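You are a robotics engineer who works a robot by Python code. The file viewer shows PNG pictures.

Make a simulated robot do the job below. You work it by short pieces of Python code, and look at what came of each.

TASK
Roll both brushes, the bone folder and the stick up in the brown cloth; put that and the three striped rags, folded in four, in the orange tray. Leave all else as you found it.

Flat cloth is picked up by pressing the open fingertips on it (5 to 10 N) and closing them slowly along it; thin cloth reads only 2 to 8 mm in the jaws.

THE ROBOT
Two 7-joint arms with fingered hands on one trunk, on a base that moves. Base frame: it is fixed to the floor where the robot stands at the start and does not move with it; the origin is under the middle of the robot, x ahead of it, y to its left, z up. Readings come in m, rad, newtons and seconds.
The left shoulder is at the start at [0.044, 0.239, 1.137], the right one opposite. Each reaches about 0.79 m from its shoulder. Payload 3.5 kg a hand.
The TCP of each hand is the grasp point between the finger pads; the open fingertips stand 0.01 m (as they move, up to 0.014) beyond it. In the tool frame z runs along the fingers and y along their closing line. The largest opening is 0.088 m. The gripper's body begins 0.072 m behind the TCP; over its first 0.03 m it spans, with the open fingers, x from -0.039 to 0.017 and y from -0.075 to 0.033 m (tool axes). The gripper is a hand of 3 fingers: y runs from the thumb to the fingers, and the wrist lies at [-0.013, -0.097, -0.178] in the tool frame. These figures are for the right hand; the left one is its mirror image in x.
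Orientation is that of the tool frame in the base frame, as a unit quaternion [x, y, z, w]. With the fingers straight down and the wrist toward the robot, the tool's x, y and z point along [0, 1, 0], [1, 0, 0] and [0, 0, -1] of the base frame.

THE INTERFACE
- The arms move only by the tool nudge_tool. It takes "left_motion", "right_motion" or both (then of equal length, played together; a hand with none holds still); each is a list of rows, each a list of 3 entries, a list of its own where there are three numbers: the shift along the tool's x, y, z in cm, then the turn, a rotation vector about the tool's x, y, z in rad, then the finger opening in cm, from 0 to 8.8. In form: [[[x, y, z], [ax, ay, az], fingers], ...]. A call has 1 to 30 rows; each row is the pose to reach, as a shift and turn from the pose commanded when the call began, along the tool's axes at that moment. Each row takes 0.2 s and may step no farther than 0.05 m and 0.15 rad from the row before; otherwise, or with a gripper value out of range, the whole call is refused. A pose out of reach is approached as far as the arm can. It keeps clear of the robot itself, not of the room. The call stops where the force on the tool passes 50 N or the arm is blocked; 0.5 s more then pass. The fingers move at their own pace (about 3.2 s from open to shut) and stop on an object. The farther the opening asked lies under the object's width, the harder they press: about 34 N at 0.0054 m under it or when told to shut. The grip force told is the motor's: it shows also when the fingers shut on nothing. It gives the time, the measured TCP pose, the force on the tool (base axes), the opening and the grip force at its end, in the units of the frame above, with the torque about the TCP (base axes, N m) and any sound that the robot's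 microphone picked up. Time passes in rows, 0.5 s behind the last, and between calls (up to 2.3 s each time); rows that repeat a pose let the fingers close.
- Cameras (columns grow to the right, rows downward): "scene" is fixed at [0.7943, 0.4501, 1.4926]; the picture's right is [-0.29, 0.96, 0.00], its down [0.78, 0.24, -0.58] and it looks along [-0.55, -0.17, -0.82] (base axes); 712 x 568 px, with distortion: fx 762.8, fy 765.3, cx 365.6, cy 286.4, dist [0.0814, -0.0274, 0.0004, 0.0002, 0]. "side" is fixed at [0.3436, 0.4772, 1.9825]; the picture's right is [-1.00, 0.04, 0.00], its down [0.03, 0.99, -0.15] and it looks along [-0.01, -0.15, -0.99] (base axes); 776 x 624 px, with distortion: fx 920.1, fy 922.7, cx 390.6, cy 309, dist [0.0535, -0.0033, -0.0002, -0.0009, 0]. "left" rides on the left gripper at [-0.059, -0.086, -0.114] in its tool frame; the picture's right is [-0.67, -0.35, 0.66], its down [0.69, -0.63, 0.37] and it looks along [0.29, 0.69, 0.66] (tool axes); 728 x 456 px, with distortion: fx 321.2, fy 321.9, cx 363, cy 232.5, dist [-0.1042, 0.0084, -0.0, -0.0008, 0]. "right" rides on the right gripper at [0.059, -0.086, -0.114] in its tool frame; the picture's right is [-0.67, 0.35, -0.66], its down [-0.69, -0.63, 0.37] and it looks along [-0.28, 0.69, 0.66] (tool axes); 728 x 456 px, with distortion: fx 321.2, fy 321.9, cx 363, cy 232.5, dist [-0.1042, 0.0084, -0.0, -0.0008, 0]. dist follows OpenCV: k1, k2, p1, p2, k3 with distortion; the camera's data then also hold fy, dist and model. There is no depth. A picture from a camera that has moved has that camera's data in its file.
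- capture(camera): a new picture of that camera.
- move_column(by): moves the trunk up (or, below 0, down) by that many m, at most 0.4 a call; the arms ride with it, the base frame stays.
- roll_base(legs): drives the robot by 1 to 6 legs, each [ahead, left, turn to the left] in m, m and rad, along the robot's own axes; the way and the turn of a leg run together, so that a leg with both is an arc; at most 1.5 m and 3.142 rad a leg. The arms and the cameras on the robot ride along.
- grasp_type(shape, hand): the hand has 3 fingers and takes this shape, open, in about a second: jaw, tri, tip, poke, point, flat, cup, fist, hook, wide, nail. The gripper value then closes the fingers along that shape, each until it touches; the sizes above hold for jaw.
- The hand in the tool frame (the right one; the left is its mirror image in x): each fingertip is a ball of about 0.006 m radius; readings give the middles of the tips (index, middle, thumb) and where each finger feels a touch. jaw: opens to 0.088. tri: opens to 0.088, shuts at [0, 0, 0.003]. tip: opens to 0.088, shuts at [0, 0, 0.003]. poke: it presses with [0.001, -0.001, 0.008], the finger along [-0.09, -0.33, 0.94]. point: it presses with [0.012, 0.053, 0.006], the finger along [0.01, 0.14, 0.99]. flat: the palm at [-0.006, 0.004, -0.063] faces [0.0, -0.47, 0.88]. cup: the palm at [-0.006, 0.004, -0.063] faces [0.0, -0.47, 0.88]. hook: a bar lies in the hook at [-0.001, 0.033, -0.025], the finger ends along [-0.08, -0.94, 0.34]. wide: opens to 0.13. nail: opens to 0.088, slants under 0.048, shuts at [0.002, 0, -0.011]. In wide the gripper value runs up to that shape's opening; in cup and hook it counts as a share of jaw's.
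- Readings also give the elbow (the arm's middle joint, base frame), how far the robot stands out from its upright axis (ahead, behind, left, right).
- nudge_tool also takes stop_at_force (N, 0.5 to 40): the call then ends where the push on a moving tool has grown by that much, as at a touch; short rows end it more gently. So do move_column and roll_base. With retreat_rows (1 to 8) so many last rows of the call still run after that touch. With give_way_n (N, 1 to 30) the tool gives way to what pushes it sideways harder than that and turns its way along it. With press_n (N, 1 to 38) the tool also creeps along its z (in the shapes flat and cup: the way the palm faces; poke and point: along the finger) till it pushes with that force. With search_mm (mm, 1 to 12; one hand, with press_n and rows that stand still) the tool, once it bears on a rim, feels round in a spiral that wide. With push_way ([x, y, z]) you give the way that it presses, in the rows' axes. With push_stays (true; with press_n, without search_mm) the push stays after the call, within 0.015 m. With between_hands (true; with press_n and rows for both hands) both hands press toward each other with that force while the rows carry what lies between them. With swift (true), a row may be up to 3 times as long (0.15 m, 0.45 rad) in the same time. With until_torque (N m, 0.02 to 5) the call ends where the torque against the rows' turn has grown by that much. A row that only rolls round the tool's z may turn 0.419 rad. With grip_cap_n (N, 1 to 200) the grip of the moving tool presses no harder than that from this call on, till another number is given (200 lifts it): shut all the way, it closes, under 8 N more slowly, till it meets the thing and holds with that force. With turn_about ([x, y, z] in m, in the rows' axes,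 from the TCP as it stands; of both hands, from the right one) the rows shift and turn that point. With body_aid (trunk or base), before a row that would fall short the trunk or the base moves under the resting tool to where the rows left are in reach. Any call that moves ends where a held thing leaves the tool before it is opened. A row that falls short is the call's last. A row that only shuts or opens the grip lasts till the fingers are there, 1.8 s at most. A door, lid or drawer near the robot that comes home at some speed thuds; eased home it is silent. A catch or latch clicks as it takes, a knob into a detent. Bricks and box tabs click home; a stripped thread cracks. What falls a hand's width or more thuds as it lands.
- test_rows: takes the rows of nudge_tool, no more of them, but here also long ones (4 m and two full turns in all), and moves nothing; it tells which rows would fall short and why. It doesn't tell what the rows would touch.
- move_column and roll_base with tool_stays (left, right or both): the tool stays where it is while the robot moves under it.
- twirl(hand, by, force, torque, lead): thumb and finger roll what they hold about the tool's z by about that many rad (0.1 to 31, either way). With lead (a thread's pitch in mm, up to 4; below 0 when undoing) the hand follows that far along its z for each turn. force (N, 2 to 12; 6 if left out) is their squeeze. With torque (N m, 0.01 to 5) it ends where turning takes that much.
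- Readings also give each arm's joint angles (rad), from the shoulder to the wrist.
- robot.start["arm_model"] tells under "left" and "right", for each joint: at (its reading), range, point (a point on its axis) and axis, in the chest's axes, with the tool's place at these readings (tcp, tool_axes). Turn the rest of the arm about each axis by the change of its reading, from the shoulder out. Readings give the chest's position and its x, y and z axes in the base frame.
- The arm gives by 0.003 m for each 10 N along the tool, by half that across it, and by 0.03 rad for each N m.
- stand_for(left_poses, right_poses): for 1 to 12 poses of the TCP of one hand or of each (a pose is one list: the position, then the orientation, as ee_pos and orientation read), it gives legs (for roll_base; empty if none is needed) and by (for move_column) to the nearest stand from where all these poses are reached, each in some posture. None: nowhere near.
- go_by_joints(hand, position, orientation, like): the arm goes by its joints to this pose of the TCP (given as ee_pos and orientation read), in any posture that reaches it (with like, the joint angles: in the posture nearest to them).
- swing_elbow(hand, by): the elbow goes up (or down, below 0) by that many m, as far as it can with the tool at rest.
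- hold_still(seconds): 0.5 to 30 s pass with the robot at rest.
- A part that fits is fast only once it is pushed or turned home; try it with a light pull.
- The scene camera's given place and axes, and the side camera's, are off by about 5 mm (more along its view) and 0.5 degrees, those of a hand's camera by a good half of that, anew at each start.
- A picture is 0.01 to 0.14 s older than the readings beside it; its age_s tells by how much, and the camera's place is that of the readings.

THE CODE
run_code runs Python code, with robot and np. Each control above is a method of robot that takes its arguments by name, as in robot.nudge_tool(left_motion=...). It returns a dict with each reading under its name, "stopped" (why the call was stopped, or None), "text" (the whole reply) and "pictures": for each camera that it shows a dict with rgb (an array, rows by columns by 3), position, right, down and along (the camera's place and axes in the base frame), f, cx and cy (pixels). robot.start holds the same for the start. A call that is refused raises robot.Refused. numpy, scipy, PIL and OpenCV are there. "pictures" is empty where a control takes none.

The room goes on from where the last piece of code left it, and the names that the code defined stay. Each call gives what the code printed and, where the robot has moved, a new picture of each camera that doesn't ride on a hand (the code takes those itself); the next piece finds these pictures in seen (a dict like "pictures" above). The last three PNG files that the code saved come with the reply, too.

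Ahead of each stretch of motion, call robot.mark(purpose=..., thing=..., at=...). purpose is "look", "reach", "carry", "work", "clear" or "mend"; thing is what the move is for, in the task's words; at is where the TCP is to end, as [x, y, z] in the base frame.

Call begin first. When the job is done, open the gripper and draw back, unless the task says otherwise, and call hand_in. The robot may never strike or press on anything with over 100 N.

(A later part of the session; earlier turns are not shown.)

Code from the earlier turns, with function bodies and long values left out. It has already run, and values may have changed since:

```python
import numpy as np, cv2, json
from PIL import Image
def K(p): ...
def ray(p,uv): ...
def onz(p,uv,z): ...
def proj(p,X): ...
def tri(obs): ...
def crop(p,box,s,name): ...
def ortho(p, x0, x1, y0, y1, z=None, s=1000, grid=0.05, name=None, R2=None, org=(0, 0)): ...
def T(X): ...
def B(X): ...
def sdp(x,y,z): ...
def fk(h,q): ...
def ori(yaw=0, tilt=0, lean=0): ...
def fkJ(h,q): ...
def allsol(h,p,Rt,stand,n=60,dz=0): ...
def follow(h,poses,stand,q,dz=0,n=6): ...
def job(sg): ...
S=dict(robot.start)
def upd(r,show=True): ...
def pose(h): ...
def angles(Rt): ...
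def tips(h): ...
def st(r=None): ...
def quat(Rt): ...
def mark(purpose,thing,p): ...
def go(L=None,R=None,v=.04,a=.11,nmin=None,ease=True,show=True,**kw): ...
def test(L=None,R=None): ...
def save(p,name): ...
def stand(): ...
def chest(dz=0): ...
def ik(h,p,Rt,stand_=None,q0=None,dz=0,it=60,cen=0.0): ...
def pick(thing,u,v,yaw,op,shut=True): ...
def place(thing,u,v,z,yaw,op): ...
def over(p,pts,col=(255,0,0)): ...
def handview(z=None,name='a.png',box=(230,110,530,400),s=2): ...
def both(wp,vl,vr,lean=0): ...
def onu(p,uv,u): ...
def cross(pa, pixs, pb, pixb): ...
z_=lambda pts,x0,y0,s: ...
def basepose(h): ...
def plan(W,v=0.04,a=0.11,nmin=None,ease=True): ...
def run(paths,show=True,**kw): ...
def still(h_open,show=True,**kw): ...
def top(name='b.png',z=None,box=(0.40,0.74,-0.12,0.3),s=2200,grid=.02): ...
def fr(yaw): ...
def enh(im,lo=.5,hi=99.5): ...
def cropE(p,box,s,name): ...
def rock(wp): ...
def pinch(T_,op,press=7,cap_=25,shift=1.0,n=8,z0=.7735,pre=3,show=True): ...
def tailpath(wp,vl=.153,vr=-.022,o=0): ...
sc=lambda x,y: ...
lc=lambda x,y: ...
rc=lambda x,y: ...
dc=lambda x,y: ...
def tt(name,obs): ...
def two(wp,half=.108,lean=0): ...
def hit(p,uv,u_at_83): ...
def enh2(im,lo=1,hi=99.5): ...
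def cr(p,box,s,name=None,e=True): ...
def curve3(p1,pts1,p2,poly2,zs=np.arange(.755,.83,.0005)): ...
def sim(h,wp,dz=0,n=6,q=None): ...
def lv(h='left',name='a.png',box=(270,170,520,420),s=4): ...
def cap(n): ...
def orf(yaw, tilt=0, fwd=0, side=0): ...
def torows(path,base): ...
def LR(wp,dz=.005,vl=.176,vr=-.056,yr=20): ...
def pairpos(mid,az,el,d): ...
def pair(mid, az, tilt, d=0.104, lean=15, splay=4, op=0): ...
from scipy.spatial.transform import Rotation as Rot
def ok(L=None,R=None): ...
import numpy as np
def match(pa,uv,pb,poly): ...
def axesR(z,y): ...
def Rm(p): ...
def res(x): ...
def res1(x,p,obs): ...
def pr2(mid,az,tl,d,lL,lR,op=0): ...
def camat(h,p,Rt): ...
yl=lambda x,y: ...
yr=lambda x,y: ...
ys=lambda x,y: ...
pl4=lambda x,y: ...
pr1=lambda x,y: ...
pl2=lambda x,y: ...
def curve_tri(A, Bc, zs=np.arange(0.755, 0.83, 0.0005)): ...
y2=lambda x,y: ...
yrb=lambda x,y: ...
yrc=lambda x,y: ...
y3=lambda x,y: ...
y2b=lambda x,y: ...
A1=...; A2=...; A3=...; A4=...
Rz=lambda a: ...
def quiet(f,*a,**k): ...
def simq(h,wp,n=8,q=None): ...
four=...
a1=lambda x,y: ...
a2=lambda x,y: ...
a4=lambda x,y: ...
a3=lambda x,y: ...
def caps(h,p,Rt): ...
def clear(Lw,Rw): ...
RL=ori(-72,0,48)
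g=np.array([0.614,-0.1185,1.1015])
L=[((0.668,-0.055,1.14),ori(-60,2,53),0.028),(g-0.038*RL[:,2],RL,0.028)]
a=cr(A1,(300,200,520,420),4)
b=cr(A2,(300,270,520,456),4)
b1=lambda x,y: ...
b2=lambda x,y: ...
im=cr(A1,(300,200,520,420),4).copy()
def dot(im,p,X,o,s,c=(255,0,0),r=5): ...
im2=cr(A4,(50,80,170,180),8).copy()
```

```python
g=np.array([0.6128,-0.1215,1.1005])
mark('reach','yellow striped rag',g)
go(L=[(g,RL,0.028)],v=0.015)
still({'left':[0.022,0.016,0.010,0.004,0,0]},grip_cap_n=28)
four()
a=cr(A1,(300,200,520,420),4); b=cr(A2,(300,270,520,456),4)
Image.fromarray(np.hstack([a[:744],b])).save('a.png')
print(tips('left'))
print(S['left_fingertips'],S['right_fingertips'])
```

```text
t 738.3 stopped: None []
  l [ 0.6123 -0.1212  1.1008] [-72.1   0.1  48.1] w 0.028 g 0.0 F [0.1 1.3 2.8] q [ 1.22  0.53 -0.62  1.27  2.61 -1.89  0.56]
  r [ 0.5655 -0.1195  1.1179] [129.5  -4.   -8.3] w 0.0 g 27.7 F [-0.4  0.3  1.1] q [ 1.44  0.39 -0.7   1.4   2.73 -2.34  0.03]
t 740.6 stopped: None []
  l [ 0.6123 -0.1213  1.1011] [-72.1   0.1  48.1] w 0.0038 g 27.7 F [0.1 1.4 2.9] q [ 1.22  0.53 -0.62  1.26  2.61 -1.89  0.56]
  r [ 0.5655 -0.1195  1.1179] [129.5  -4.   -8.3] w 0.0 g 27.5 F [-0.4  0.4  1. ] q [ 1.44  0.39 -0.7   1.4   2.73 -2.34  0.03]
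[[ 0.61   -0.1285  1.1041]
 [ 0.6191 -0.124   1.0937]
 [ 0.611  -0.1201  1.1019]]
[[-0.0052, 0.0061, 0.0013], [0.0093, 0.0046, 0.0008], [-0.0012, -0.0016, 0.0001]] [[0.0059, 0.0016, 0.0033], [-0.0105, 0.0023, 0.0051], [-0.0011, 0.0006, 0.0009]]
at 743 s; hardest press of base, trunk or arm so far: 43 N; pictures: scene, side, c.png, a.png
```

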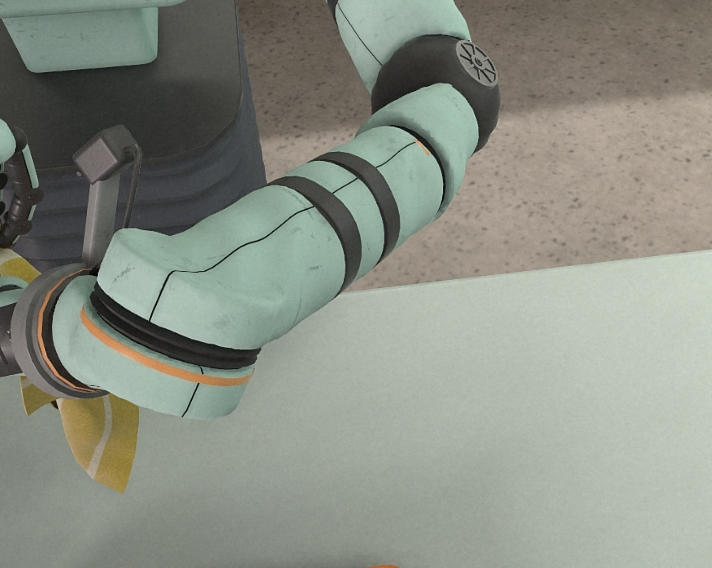

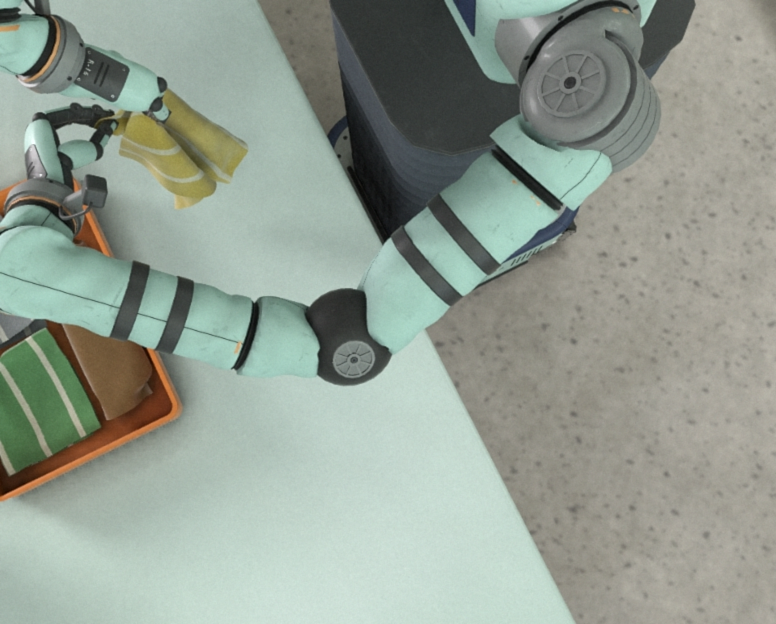

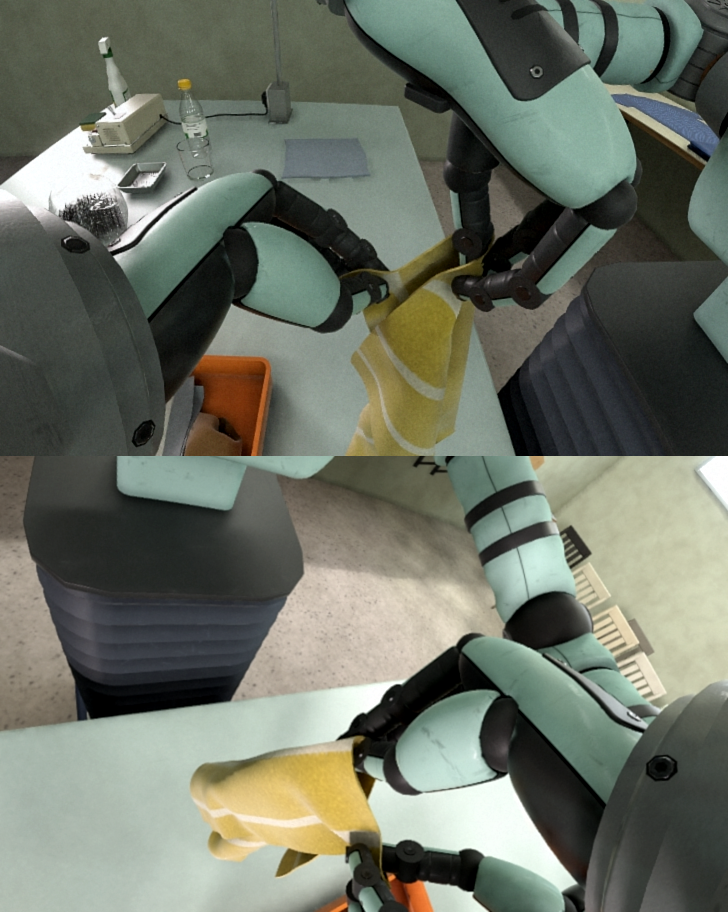

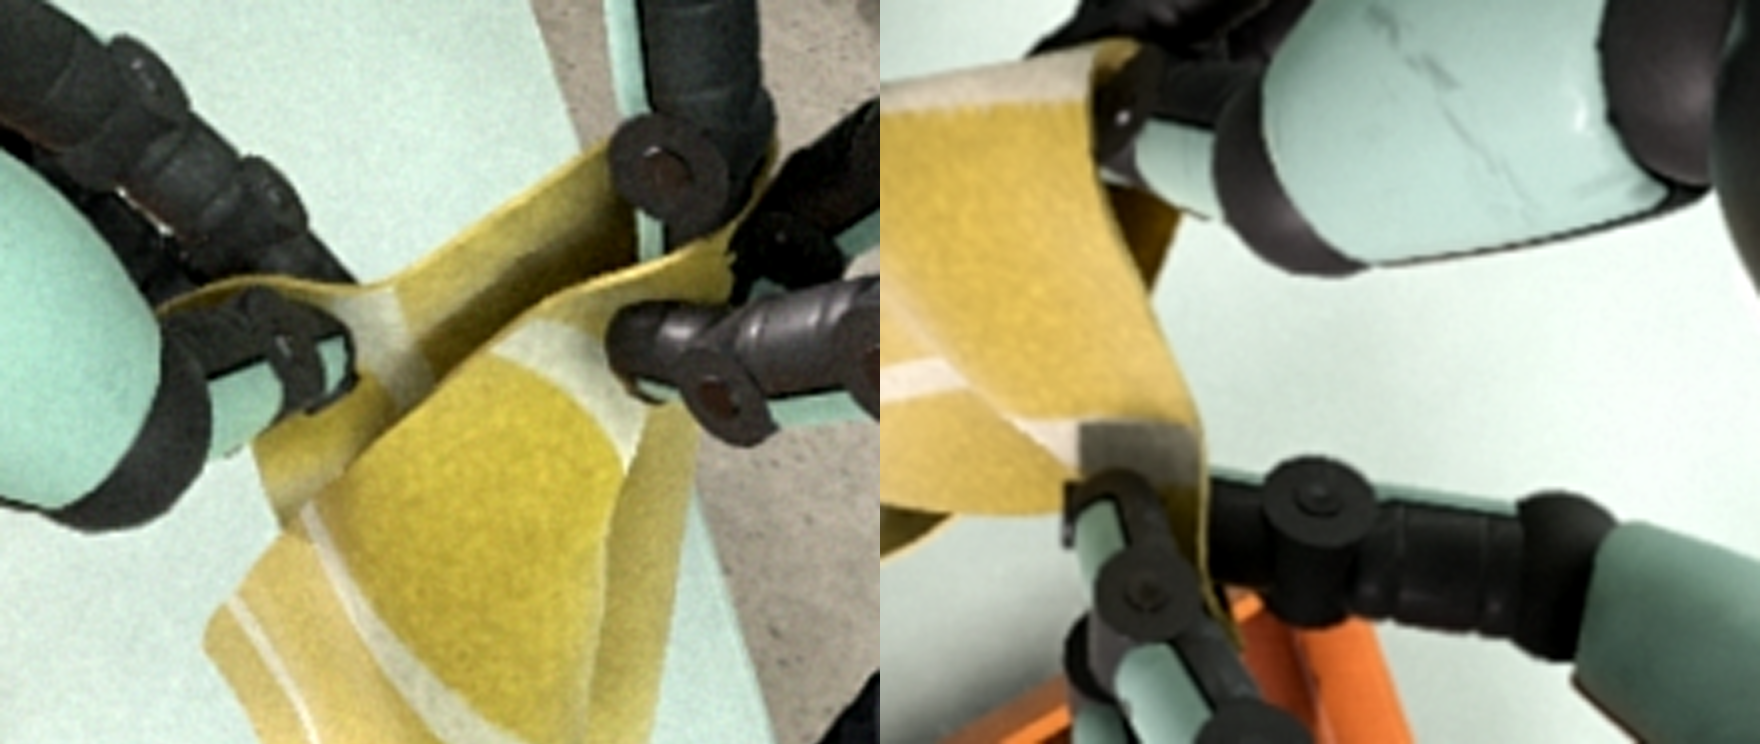

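```python
R=[((0.563,-0.132,1.145),ori(124,-4,-8),0.03),((0.555,-0.24,1.13),ori(78,5,-20),0.03),((0.56,-0.30,1.04),ori(35,12,-38),0.03),((0.57,-0.30,0.99),ori(10,12,-48),0.03)]
L=[((0.613,-0.12,1.102),ori(-72,0,48),0),((0.615,-0.11,1.12),ori(-56,2,30),0),((0.618,-0.095,1.135),ori(-22,5,5),0),((0.62,-0.09,1.14),ori(10,6,-15),0)]
sim('right',R);sim('left',L); o=ok(L,R); print(o)
P=plan({'left':L,'right':R},0.03,0.11); print(len(P['left']),[float(clear(a,b)[0]) for a,b in zip(P['left'],P['right'])])
```

```text
r [ 0.563 -0.132  1.145] [124.  -4.  -8.] [ 1.53  0.52 -0.81  1.45  2.74 -2.14 -0.03] 0.0 [ 0.52 -0.41  1.21]
r [ 0.555 -0.24   1.13 ] [ 78.   5. -20.] [ 1.14  0.99 -0.59  1.86  2.52 -1.66  0.32] 0.0 [ 0.44 -0.57  1.16]
r [ 0.56 -0.3   1.04] [ 35.  12. -38.] [ 0.43  1.13 -0.27  2.1   2.07 -1.05  0.45] 0.0 [ 0.3  -0.63  1.08]
r [ 0.57 -0.3   0.99] [ 10.  12. -48.] [ 0.16  1.01 -0.25  2.2   1.48 -0.73  0.82] 0.0 [ 0.25 -0.62  1.04]
l [ 0.613 -0.12   1.102] [-72.  -0.  48.] [ 1.19  0.49 -0.54  1.25  2.58 -1.97  0.61] 0.0 [0.49 0.17 1.11]
l [ 0.615 -0.11   1.12 ] [-56.   2.  30.] [ 1.12  0.63 -0.48  1.67  2.14 -1.73  0.78] 0.0 [0.48 0.21 1.11]
l [ 0.618 -0.095  1.135] [-22.   5.   5.] [ 1.37  0.83 -0.8   2.08  1.64 -1.84  1.65] 0.0 [0.49 0.24 1.2 ]
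l [ 0.62 -0.09  1.14] [ 10.   6. -15.] [ 2.02  0.68 -1.48  1.89  2.03 -2.17  2.44] 0.0 [0.49 0.14 1.35]
(True, 'every row is in reach\nleft fingertips at the last pose, as now bent (base frame): [[0.608, 0.178, 1.136], [0.599, 0.185, 1.139], [0.601, 0.177, 1.139]]\nright fingertips at the last pose, as now bent (base frame): [[0.642, -0.027, 0.993], [0.65, -0.033, 0.98], [0.645, -0.032, 0.988]]')
24 [0.03, 0.04, 0.045, 0.052, 0.057, 0.065, 0.074, 0.083, 0.091, 0.099, 0.11, 0.125, 0.141, 0.158, 0.174, 0.189, 0.198, 0.205, 0.211, 0.213, 0.2, 0.189, 0.183, 0.18]
at 744 s; hardest press of base, trunk or arm so far: 43 N; pictures: scene, side
```

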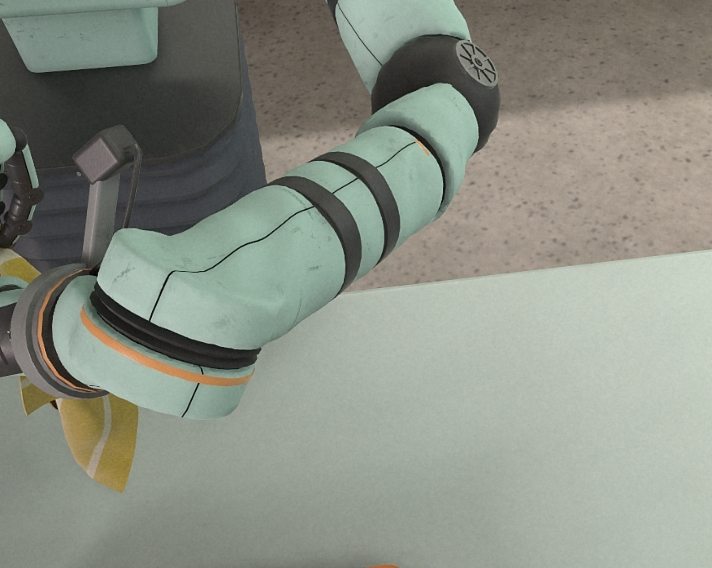

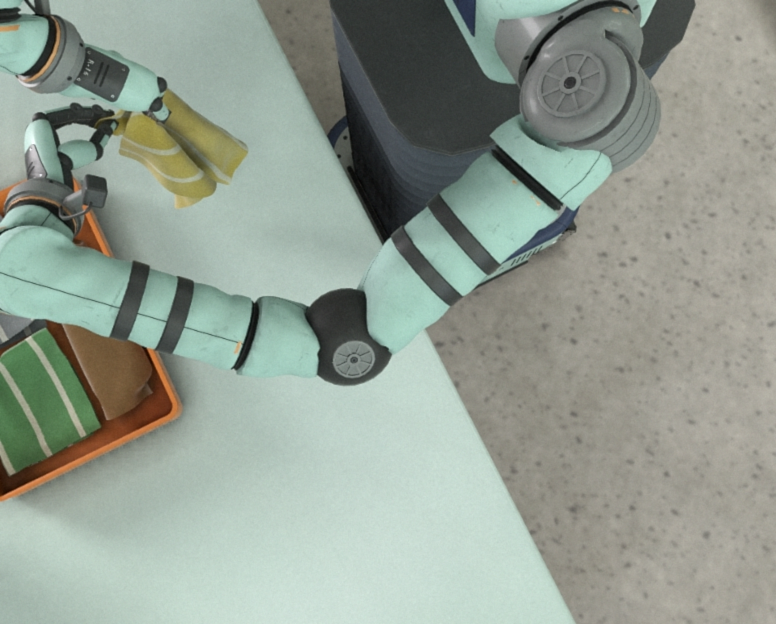

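```python
L=[((0.613,-0.12,1.102),ori(-72,0,48),0),((0.613,-0.115,1.12),ori(-63,0,28),0),((0.613,-0.11,1.135),ori(-52,0,6),0),((0.612,-0.11,1.14),ori(-45,0,-10),0)]
o=ok(L,R); print(o[0])
if o[0]:
    mark('reach','yellow striped rag',(0.59,-0.17,0.92))
    still({'right':[0.008,0.016,0.024]})
    go(L=L,R=R,v=0.03,a=0.11)
    four()
```

```text
True
t 746.0 stopped: None []
  l [ 0.6126 -0.1214  1.1006] [-72.1   0.1  48.1] w 0.0 g 27.5 F [-1.   1.4  1.9] q [ 1.22  0.53 -0.62  1.26  2.61 -1.89  0.56]
  r [ 0.5655 -0.1195  1.118 ] [129.6  -4.   -8.3] w 0.0227 g 0.1 F [-1.3 -0.9  0.8] q [ 1.44  0.39 -0.7   1.4   2.73 -2.34  0.03]
t 751.6 stopped: None []
  l [ 0.6111 -0.1096  1.1395] [-45.   -0.1 -10.3] w 0.0 g 27.6 F [-0.9 -1.6 -0.2] q [ 1.47  0.75 -0.84  2.01  1.75 -1.87  1.22]
  r [ 0.5712 -0.2998  0.99  ] [ 10.   12.  -48.3] w 0.0283 g 0.1 F [-0.3 -0.5  1.5] q [ 0.11  0.62  0.01  2.19  1.56 -1.2   0.78]
at 754 s; hardest press of base, trunk or arm so far: 43 N; pictures: scene, side, c.png
```

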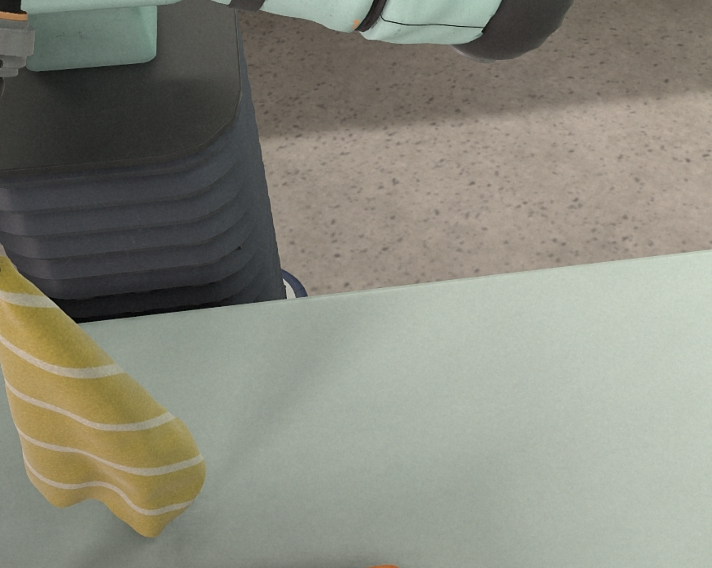

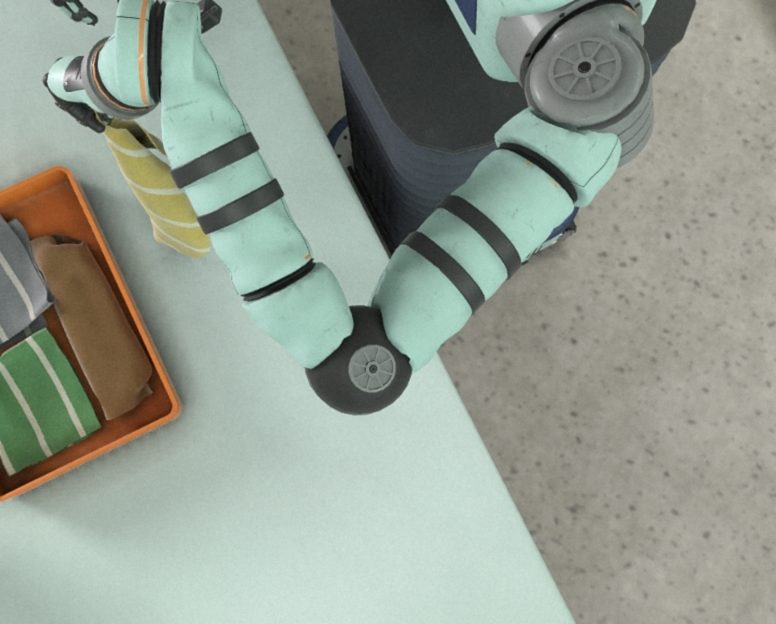

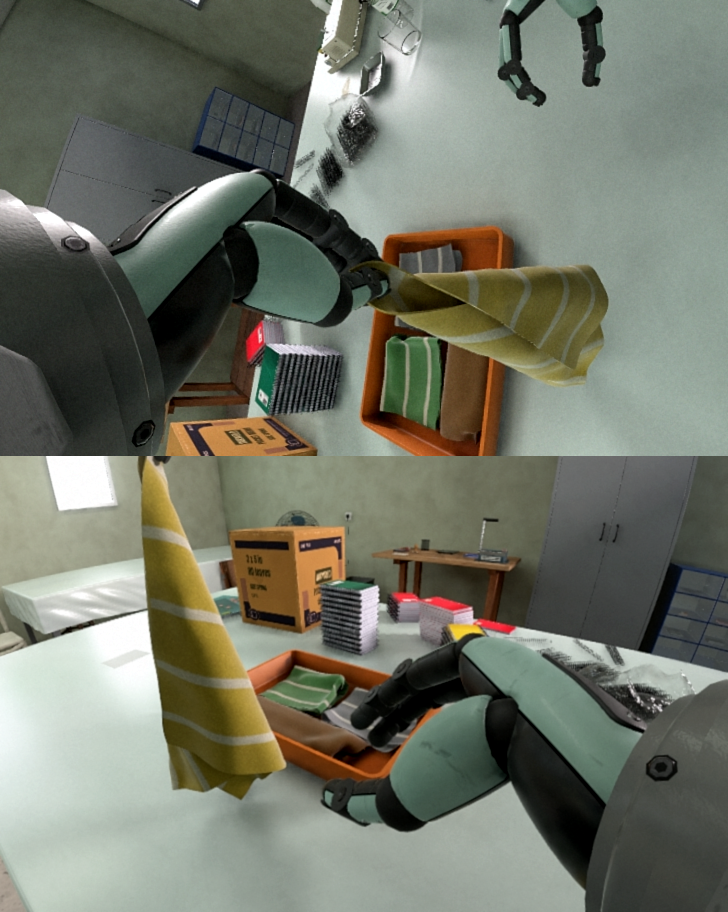

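```python
cr(A1,(340,240,620,400),4.5,'a.png')
cr(A2,(120,0,310,360),3,'b.png')
cr(A3,(0,235,220,550),3,'c.png')
print(T(A1['position']),T(A2['position']))
```

```text
[ 0.4948 -0.1039  1.2421] [ 0.4745 -0.3621  1.0925]
at 754 s; hardest press of base, trunk or arm so far: 43 N; pictures: a.png, b.png, c.png
```

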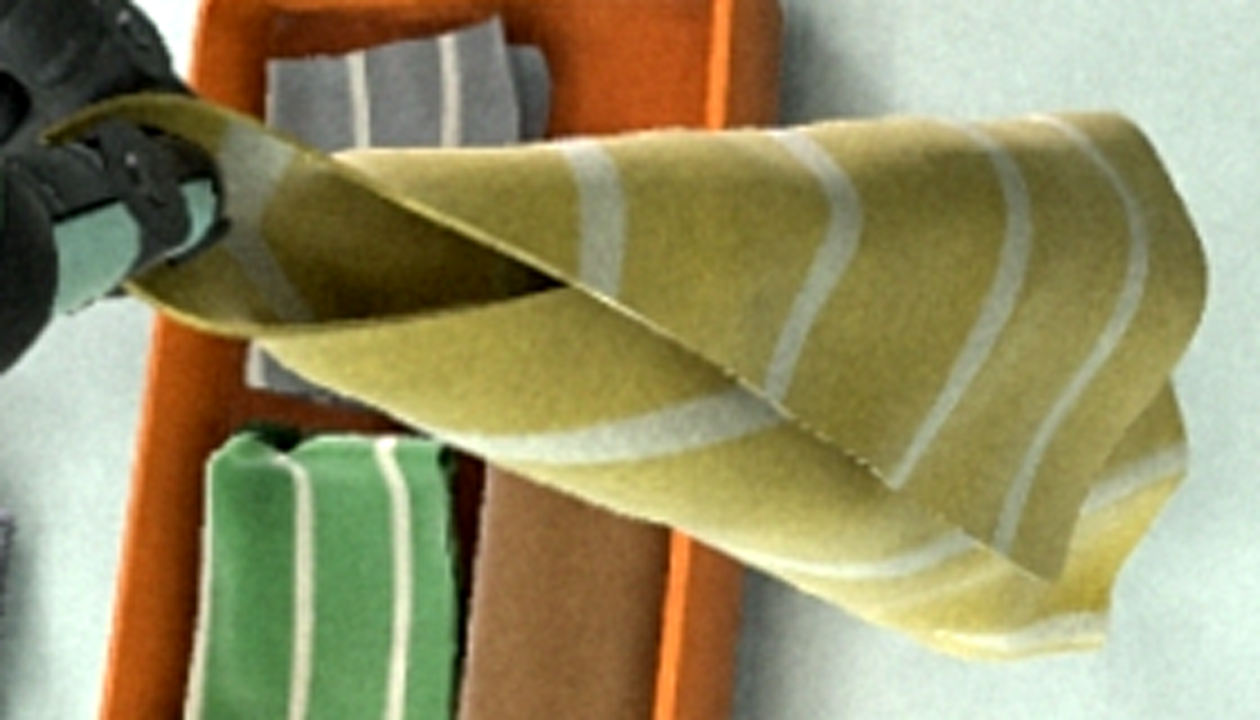

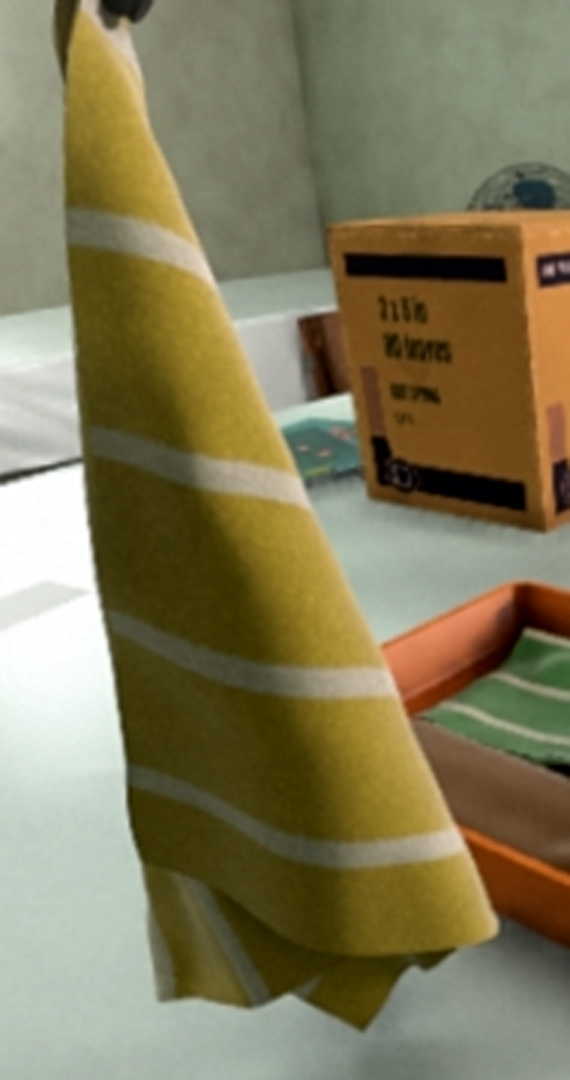

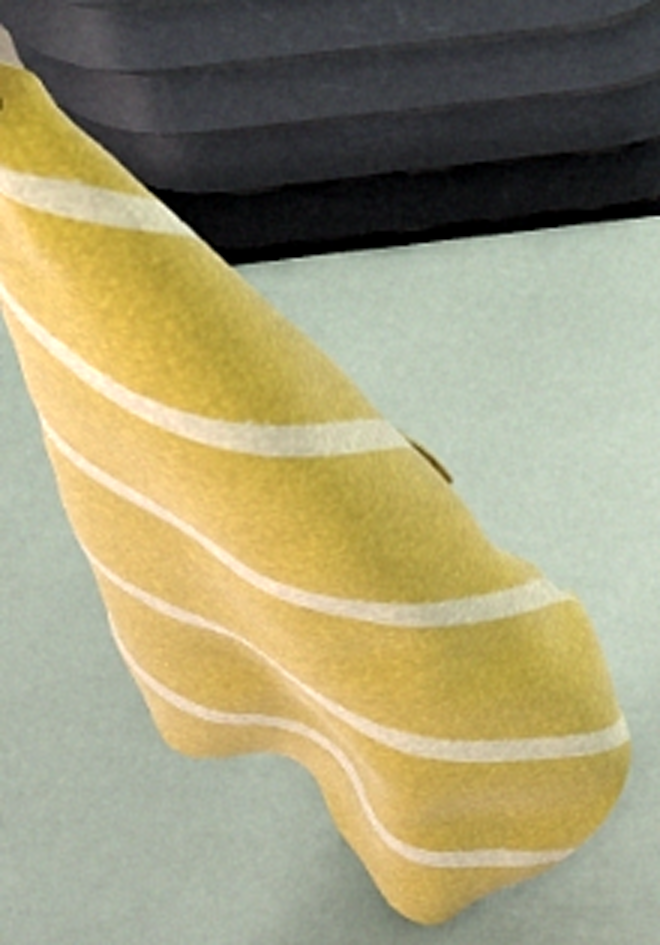

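```python
a1=lambda x,y:(A1,(340+x/4.5-.39,240+y/4.5-.39)); a2=lambda x,y:(A2,(120+x/3-.33,y/3-.33)); a3=lambda x,y:(A3,(x/3-.33,235+y/3-.33))
tt('Cb',[a1(1055,582),a2(143,862),a3(452,480)])
tt('s5',[a1(1003,550),a2(128,777)])
tt('s4',[a1(897,488),a2(110,622)])
tt('s3',[a1(775,402),a2(92,442)])
tt('s2',[a1(600,293),a2(68,228)])
print('stripe5');curve_tri([a2(160,783),a2(200,797),a2(240,820),a2(290,845),a2(350,853),a2(420,847)],[a1(1003,550),a1(1022,480),a1(1045,420),a1(1090,360),a1(1130,290),a1(1138,230),a1(1115,170),a1(1060,120)],zs=np.arange(0.88,1.0,0.0005))
print('inner stripe');curve_tri([a3(400,435),a3(350,440),a3(280,440),a3(200,425)],[a1(775,402),a1(680,425),a1(580,445),a1(500,450),a1(440,440)],zs=np.arange(0.9,1.1,0.0005))
tt('lowest',[a2(365,1030),a3(430,925)])
pL=pose('left')[0]
for P in [(0.62,-0.12,1.15),(0.68,-0.12,1.17),(0.68,-0.18,1.17),(0.62,-0.18,1.15)]:
  for tl,ln in [(0,-10),(15,0),(-20,0),(20,20)]:
    out=[]
    for hd in (10,25,40,55):
        w,q,e=simq('left',[((pL+P)/2,ori((hd-45)/2,tl/2,(ln-10)/2),0),(P,ori(hd,tl,ln),0)],n=6); out.append((hd,round(float(w),3),round(float(q[6]),2)))
    print(P,tl,ln,out)
```

```text
Cb [ 0.5839 -0.0709  0.8994] [array([11.4, -3.6]), array([-1.3, -8. ]), array([2.1, 7.9])]
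s5 [ 0.5917 -0.0721  0.9234] [array([5.7, 2. ]), array([ 4.3, -3. ])]
s4 [ 0.5939 -0.0848  0.9791] [array([3.3, 1.3]), array([ 2.5, -1.7])]
s3 [ 0.5945 -0.0984  1.032 ] [array([-0.3, -0.1]), array([-0.2,  0.1])]
s2 [ 0.5946 -0.1103  1.0834] [array([-2.7, -1.4]), array([-1.9,  1.4])]
stripe5
[ 0.582  -0.1056  0.9355] 0.16
[ 0.5735 -0.146   0.951 ] 0.29
[ 0.5795 -0.1511  0.942 ] 0.07
[ 0.5881 -0.1568  0.9305] 2.12
[ 0.6019 -0.1625  0.921 ] 15.03
[ 0.62   -0.1705  0.9145] 32.76
inner stripe
[ 0.6269 -0.0574  1.0155] 42.06
[ 0.628 -0.068  1.018] 27.14
[ 0.6201 -0.0869  1.0085] 7.14
[ 0.6396 -0.0899  1.052 ] 6.22
lowest [ 0.6457 -0.0975  0.7697] [array([11.2, -1.8]), array([  9.4, -13.9])]
(0.62, -0.12, 1.15) 0 -10 [(10, 0.0, 2.31), (25, 0.0, 2.5), (40, 0.0, 2.65), (55, 0.0, 2.78)]
(0.62, -0.12, 1.15) 15 0 [(10, 0.0, 2.6), (25, 0.0, 2.84), (40, 0.0, 2.93), (55, 0.0, 2.94)]
(0.62, -0.12, 1.15) -20 0 [(10, 0.0, 2.09), (25, 0.0, 2.34), (40, 0.0, 2.56), (55, 0.0, 2.76)]
(0.62, -0.12, 1.15) 20 20 [(10, 0.0, 2.6), (25, 0.013, 2.95), (40, 0.008, 2.95), (55, 0.002, 2.95)]
(0.68, -0.12, 1.17) 0 -10 [(10, 0.0, 2.1), (25, 0.0, 2.32), (40, 0.0, 2.49), (55, 0.0, 2.65)]
(0.68, -0.12, 1.17) 15 0 [(10, 0.0, 2.34), (25, 0.0, 2.62), (40, 0.0, 2.79), (55, 0.0, 2.89)]
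(0.68, -0.12, 1.17) -20 0 [(10, 0.0, 1.91), (25, 0.0, 2.17), (40, 0.0, 2.41), (55, 0.0, 2.63)]
(0.68, -0.12, 1.17) 20 20 [(10, 0.0, 2.3), (25, 0.0, 2.75), (40, 0.0, 2.95), (55, 0.0, 2.95)]
(0.68, -0.18, 1.17) 0 -10 [(10, 0.0, 2.09), (25, 0.0, 2.3), (40, 0.0, 2.47), (55, 0.0, 2.65)]
(0.68, -0.18, 1.17) 15 0 [(10, 0.0, 2.36), (25, 0.0, 2.61), (40, 0.0, 2.75), (55, 0.0, 2.85)]
(0.68, -0.18, 1.17) -20 0 [(10, 0.0, 1.92), (25, 0.0, 2.18), (40, 0.0, 2.42), (55, 0.0, 2.65)]
(0.68, -0.18, 1.17) 20 20 [(10, 0.0, 2.38), (25, 0.0, 2.8), (40, 0.0, 2.95), (55, 0.0, 2.95)]
(0.62, -0.18, 1.15) 0 -10 [(10, 0.0, 2.31), (25, 0.0, 2.49), (40, 0.0, 2.64), (55, 0.0, 2.78)]
(0.62, -0.18, 1.15) 15 0 [(10, 0.0, 2.62), (25, 0.0, 2.81), (40, 0.0, 2.91), (55, 0.0, 2.94)]
(0.62, -0.18, 1.15) -20 0 [(10, 0.0, 2.12), (25, 0.0, 2.36), (40, 0.0, 2.58), (55, 0.0, 2.78)]
(0.62, -0.18, 1.15) 20 20 [(10, 0.0, 2.69), (25, 0.005, 2.94), (40, 0.0, 2.95), (55, 0.0, 2.95)]
at 754 s; hardest press of base, trunk or arm so far: 43 N; pictures: none, as the robot has not moved
```

```python
def hs(az,pitch,roll=0):
    z=Rz(az)@np.array([np.cos(np.radians(pitch)),0,-np.sin(np.radians(pitch))]); y=Rz(az)@np.array([0,-1,0])
    return axesR(z,y)@Rot.from_euler('z',roll,degrees=True).as_matrix()
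for G in [(0.63,-0.2,0.96),(0.64,-0.25,0.96),(0.60,-0.25,0.96)]:
  for az in (-10,10,25):
    for pt in (5,25):
        Rr=hs(az,pt); G_=np.array(G); wp=[(G_-0.07*Rr[:,2],Rr,0.03),(G_,Rr,0.03)]
        w,q,e=simq('right',wp); print(G,az,pt,round(w,4),q.round(2),e.round(2),ok(R=wp)[0])
for P in [(0.67,-0.2,1.18),(0.68,-0.25,1.18),(0.64,-0.25,1.18)]:
  for hd in (40,55,70):
    wp=[((pL+P)/2,ori((hd-45)/2,-3,-10),0),(P,ori(hd,-6,-10),0)]
    w,q,e=simq('left',wp); print(P,hd,round(w,4),q.round(2),e.round(2),ok(L=wp)[0])
```

```text
(0.63, -0.2, 0.96) -10 5 0.061 [ 0.08 -0.35 -0.56  1.78 -1.18 -1.49  2.95] [ 0.21 -0.26  0.92] False
(0.63, -0.2, 0.96) -10 25 0.0261 [ 0.24 -0.35 -0.56  1.73 -0.8  -1.9   2.95] [ 0.25 -0.25  0.93] False
(0.63, -0.2, 0.96) 10 5 0.0078 [-0.06 -0.35 -0.53  1.8  -1.34 -1.06  2.95] [ 0.18 -0.26  0.92] False
(0.63, -0.2, 0.96) 10 25 0.0 [ 0.1  -0.3  -0.58  1.88 -0.82 -1.53  2.66] [ 0.22 -0.27  0.92] True
(0.63, -0.2, 0.96) 25 5 0.0001 [-0.12 -0.27 -0.48  1.92 -1.19 -0.71  2.68] [ 0.16 -0.28  0.91] False
(0.63, -0.2, 0.96) 25 25 0.0 [ 0.03 -0.22 -0.53  2.03 -0.63 -1.26  2.31] [ 0.2  -0.29  0.91] True
(0.64, -0.25, 0.96) -10 5 0.0433 [ 0.07 -0.35 -0.44  1.8  -1.22 -1.38  2.95] [ 0.21 -0.26  0.92] False
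(0.64, -0.25, 0.96) -10 25 0.0014 [ 0.24 -0.35 -0.46  1.73 -0.85 -1.83  2.95] [ 0.25 -0.26  0.93] False
(0.64, -0.25, 0.96) 10 5 0.0001 [-0.03 -0.25 -0.45  1.86 -1.24 -1.03  2.93] [ 0.18 -0.29  0.91] True
(0.64, -0.25, 0.96) 10 25 0.0 [ 0.08 -0.25 -0.47  1.98 -0.75 -1.43  2.53] [ 0.22 -0.29  0.91] True
(0.64, -0.25, 0.96) 25 5 0.0 [-0.15 -0.3  -0.3   1.98 -1.01 -0.53  2.4 ] [ 0.16 -0.28  0.92] True
(0.64, -0.25, 0.96) 25 25 0.0 [ 0.02 -0.17 -0.4   2.1  -0.5  -1.2   2.18] [ 0.2  -0.31  0.9 ] True
(0.6, -0.25, 0.96) -10 5 0.0458 [-0.08 -0.35 -0.54  1.91 -1.27 -1.38  2.95] [ 0.17 -0.26  0.92] False
(0.6, -0.25, 0.96) -10 25 0.0069 [ 0.1  -0.35 -0.56  1.85 -0.9  -1.85  2.95] [ 0.22 -0.26  0.92] False
(0.6, -0.25, 0.96) 10 5 0.001 [-0.18 -0.24 -0.54  1.96 -1.3  -1.03  2.95] [ 0.14 -0.29  0.91] False
(0.6, -0.25, 0.96) 10 25 0.0108 [-0.07 -0.26 -0.56  2.08 -0.83 -1.4   2.51] [ 0.17 -0.28  0.91] False
(0.6, -0.25, 0.96) 25 5 0.0001 [-0.31 -0.32 -0.38  2.08 -1.08 -0.47  2.41] [ 0.11 -0.27  0.93] True
(0.6, -0.25, 0.96) 25 25 0.0132 [-0.13 -0.18 -0.48  2.21 -0.56 -1.16  2.15] [ 0.16 -0.31  0.91] False
(0.67, -0.2, 1.18) 40 0.0 [ 2.22  0.15 -1.68  0.81  2.54 -2.23  2.42] [ 0.46 -0.03  1.35] True
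(0.67, -0.2, 1.18) 55 0.0001 [ 2.21  0.   -1.78  0.51  2.8  -2.45  2.64] [ 0.45 -0.06  1.33] False
(0.67, -0.2, 1.18) 70 0.0113 [ 2.14 -0.19 -1.54  0.09  2.8  -2.81  2.95] [ 0.43 -0.11  1.29] False
(0.68, -0.25, 1.18) 40 0.0115 [ 2.17 -0.27 -1.18  0.08  2.01 -2.34  2.15] [ 0.43 -0.1   1.3 ] False
(0.68, -0.25, 1.18) 55 0.035 [ 2.03 -0.22 -0.41  0.32  1.53 -2.78  2.75] [ 0.41 -0.12  1.31] False
(0.68, -0.25, 1.18) 70 0.0623 [ 2.2  -0.27 -0.33  0.08  1.41 -2.57  2.75] [ 0.43 -0.1   1.3 ] False
(0.64, -0.25, 1.18) 40 0.0001 [ 2.26 -0.02 -1.66  0.64  2.63 -2.31  2.48] [ 0.44 -0.07  1.34] False
(0.64, -0.25, 1.18) 55 0.004 [ 2.21 -0.23 -1.54  0.2   2.73 -2.67  2.75] [ 0.41 -0.12  1.3 ] False
(0.64, -0.25, 1.18) 70 0.0316 [ 2.19 -0.26 -1.49  0.08  2.81 -2.81  2.95] [ 0.41 -0.12  1.29] False
at 756 s; hardest press of base, trunk or arm so far: 43 N; pictures: scene, side
```

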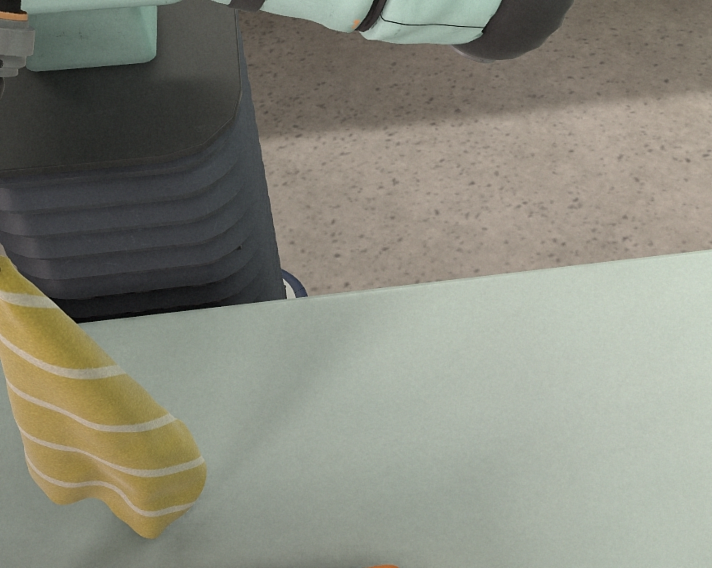

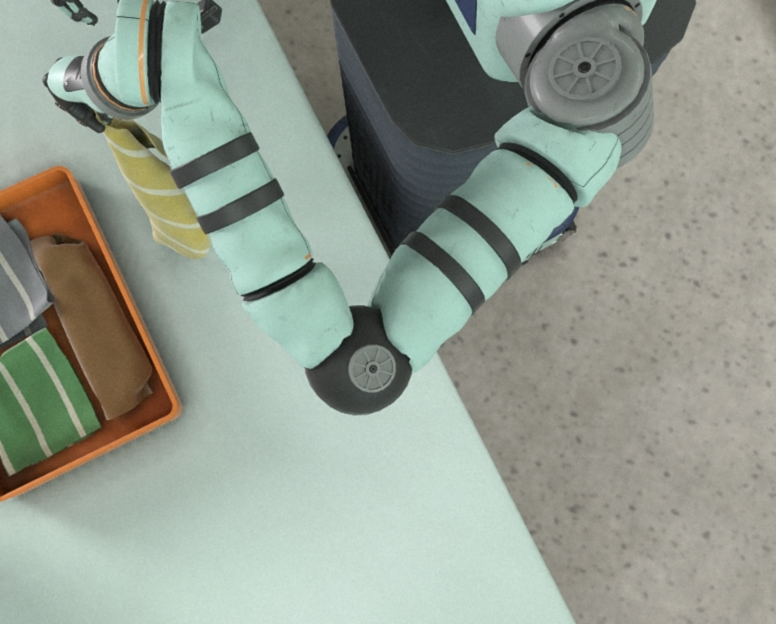

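```python
four()
a=cr(A1,(480,290,620,400),7); b=cr(A2,(150,230,300,350),6); c=cr(A3,(110,350,220,460),7)
Image.fromarray(a).save('a.png');Image.fromarray(b).save('b.png');Image.fromarray(c).save('c.png')
```

```text
at 756 s; hardest press of base, trunk or arm so far: 43 N; pictures: a.png, b.png, c.png
```

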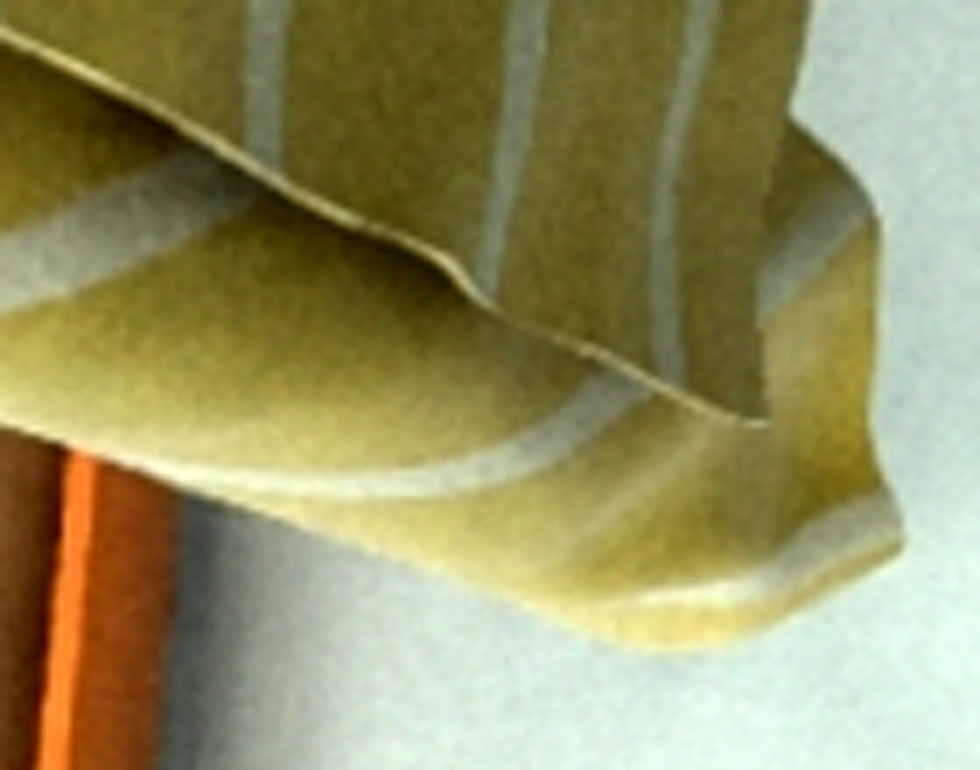

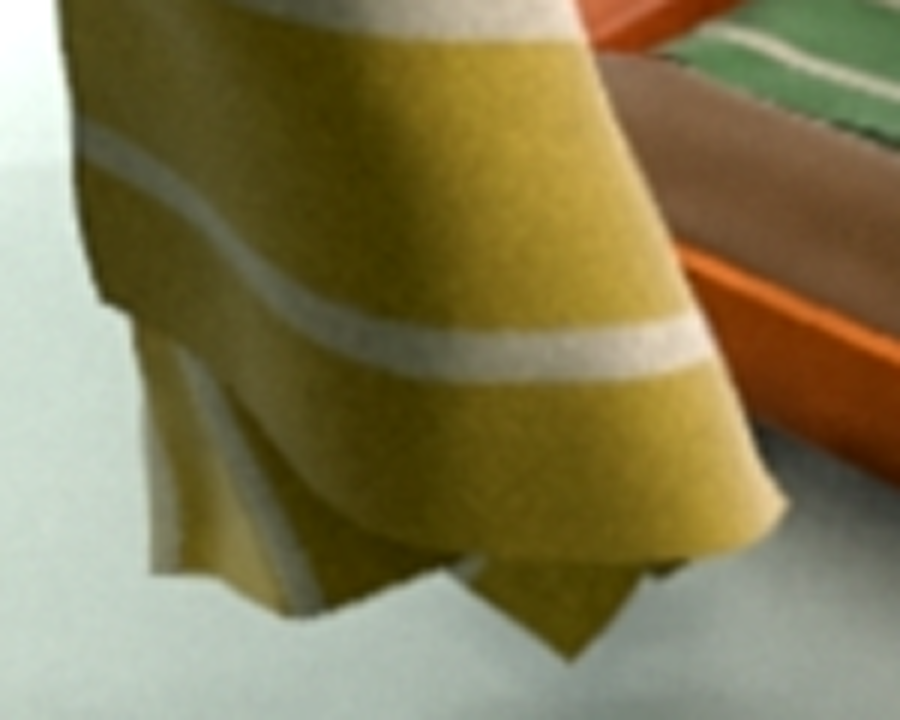

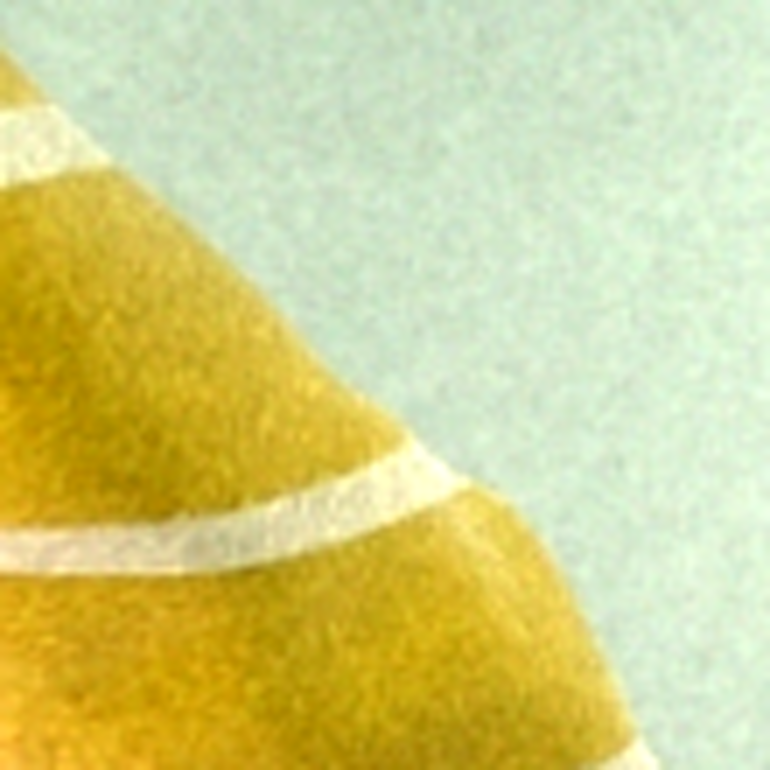

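```python
ims=[]
for i in range(8):
    p=cap('left'); ims.append(cr(p,(440,245,630,400),2.2))
    if i==3: robot.hold_still(seconds=2)
Image.fromarray(np.vstack([np.hstack(ims[:4]),np.hstack(ims[4:])])).save('a.png')
```

```text
at 759 s; hardest press of base, trunk or arm so far: 43 N; pictures: scene, side, a.png
```

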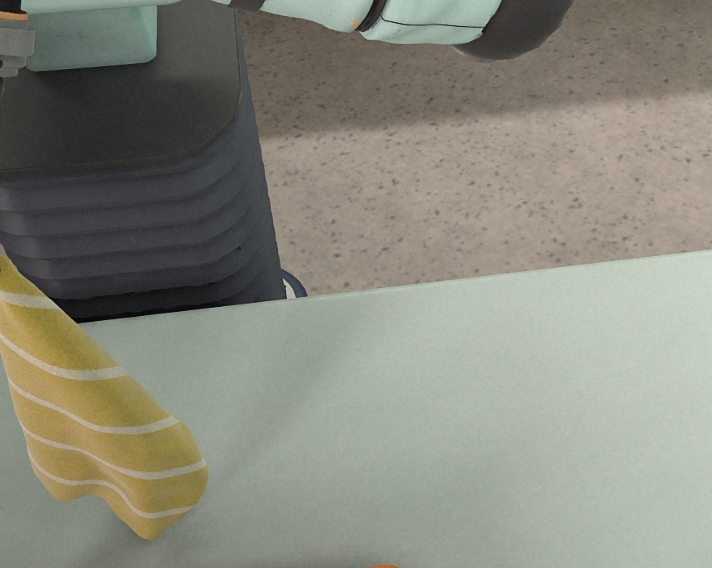

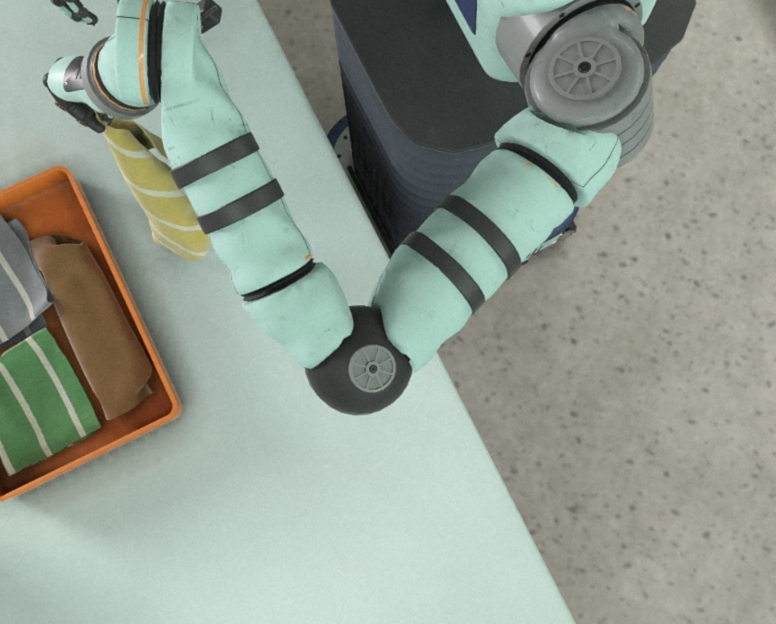

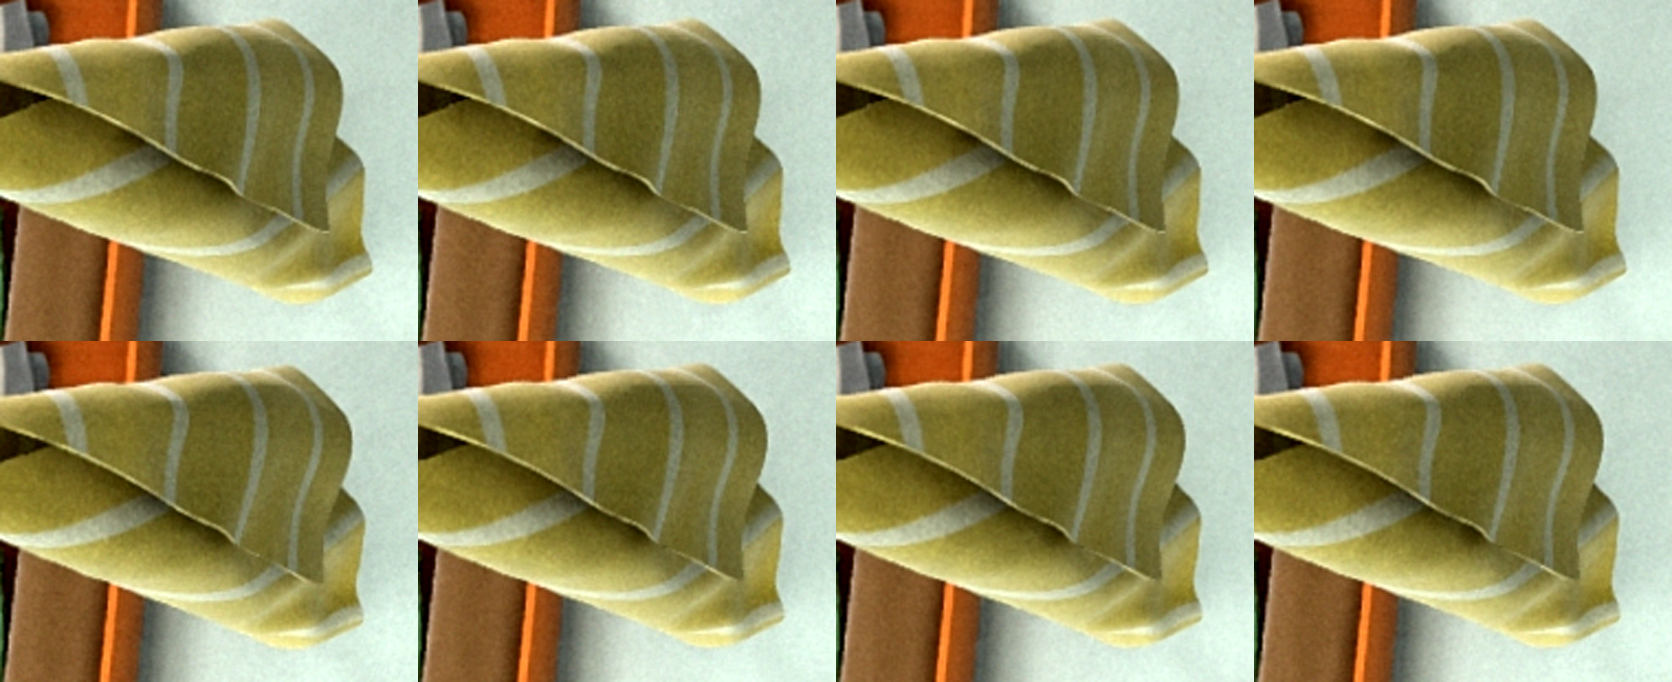

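```python
four()
a=cr(A1,(480,290,620,400),7); b=cr(A2,(130,130,300,350),4.5)
Image.fromarray(a).save('a.png');Image.fromarray(b).save('b.png');cr(A3,(0,235,220,550),3,'c.png');
```

```text
at 759 s; hardest press of base, trunk or arm so far: 43 N; pictures: a.png, b.png, c.png
```

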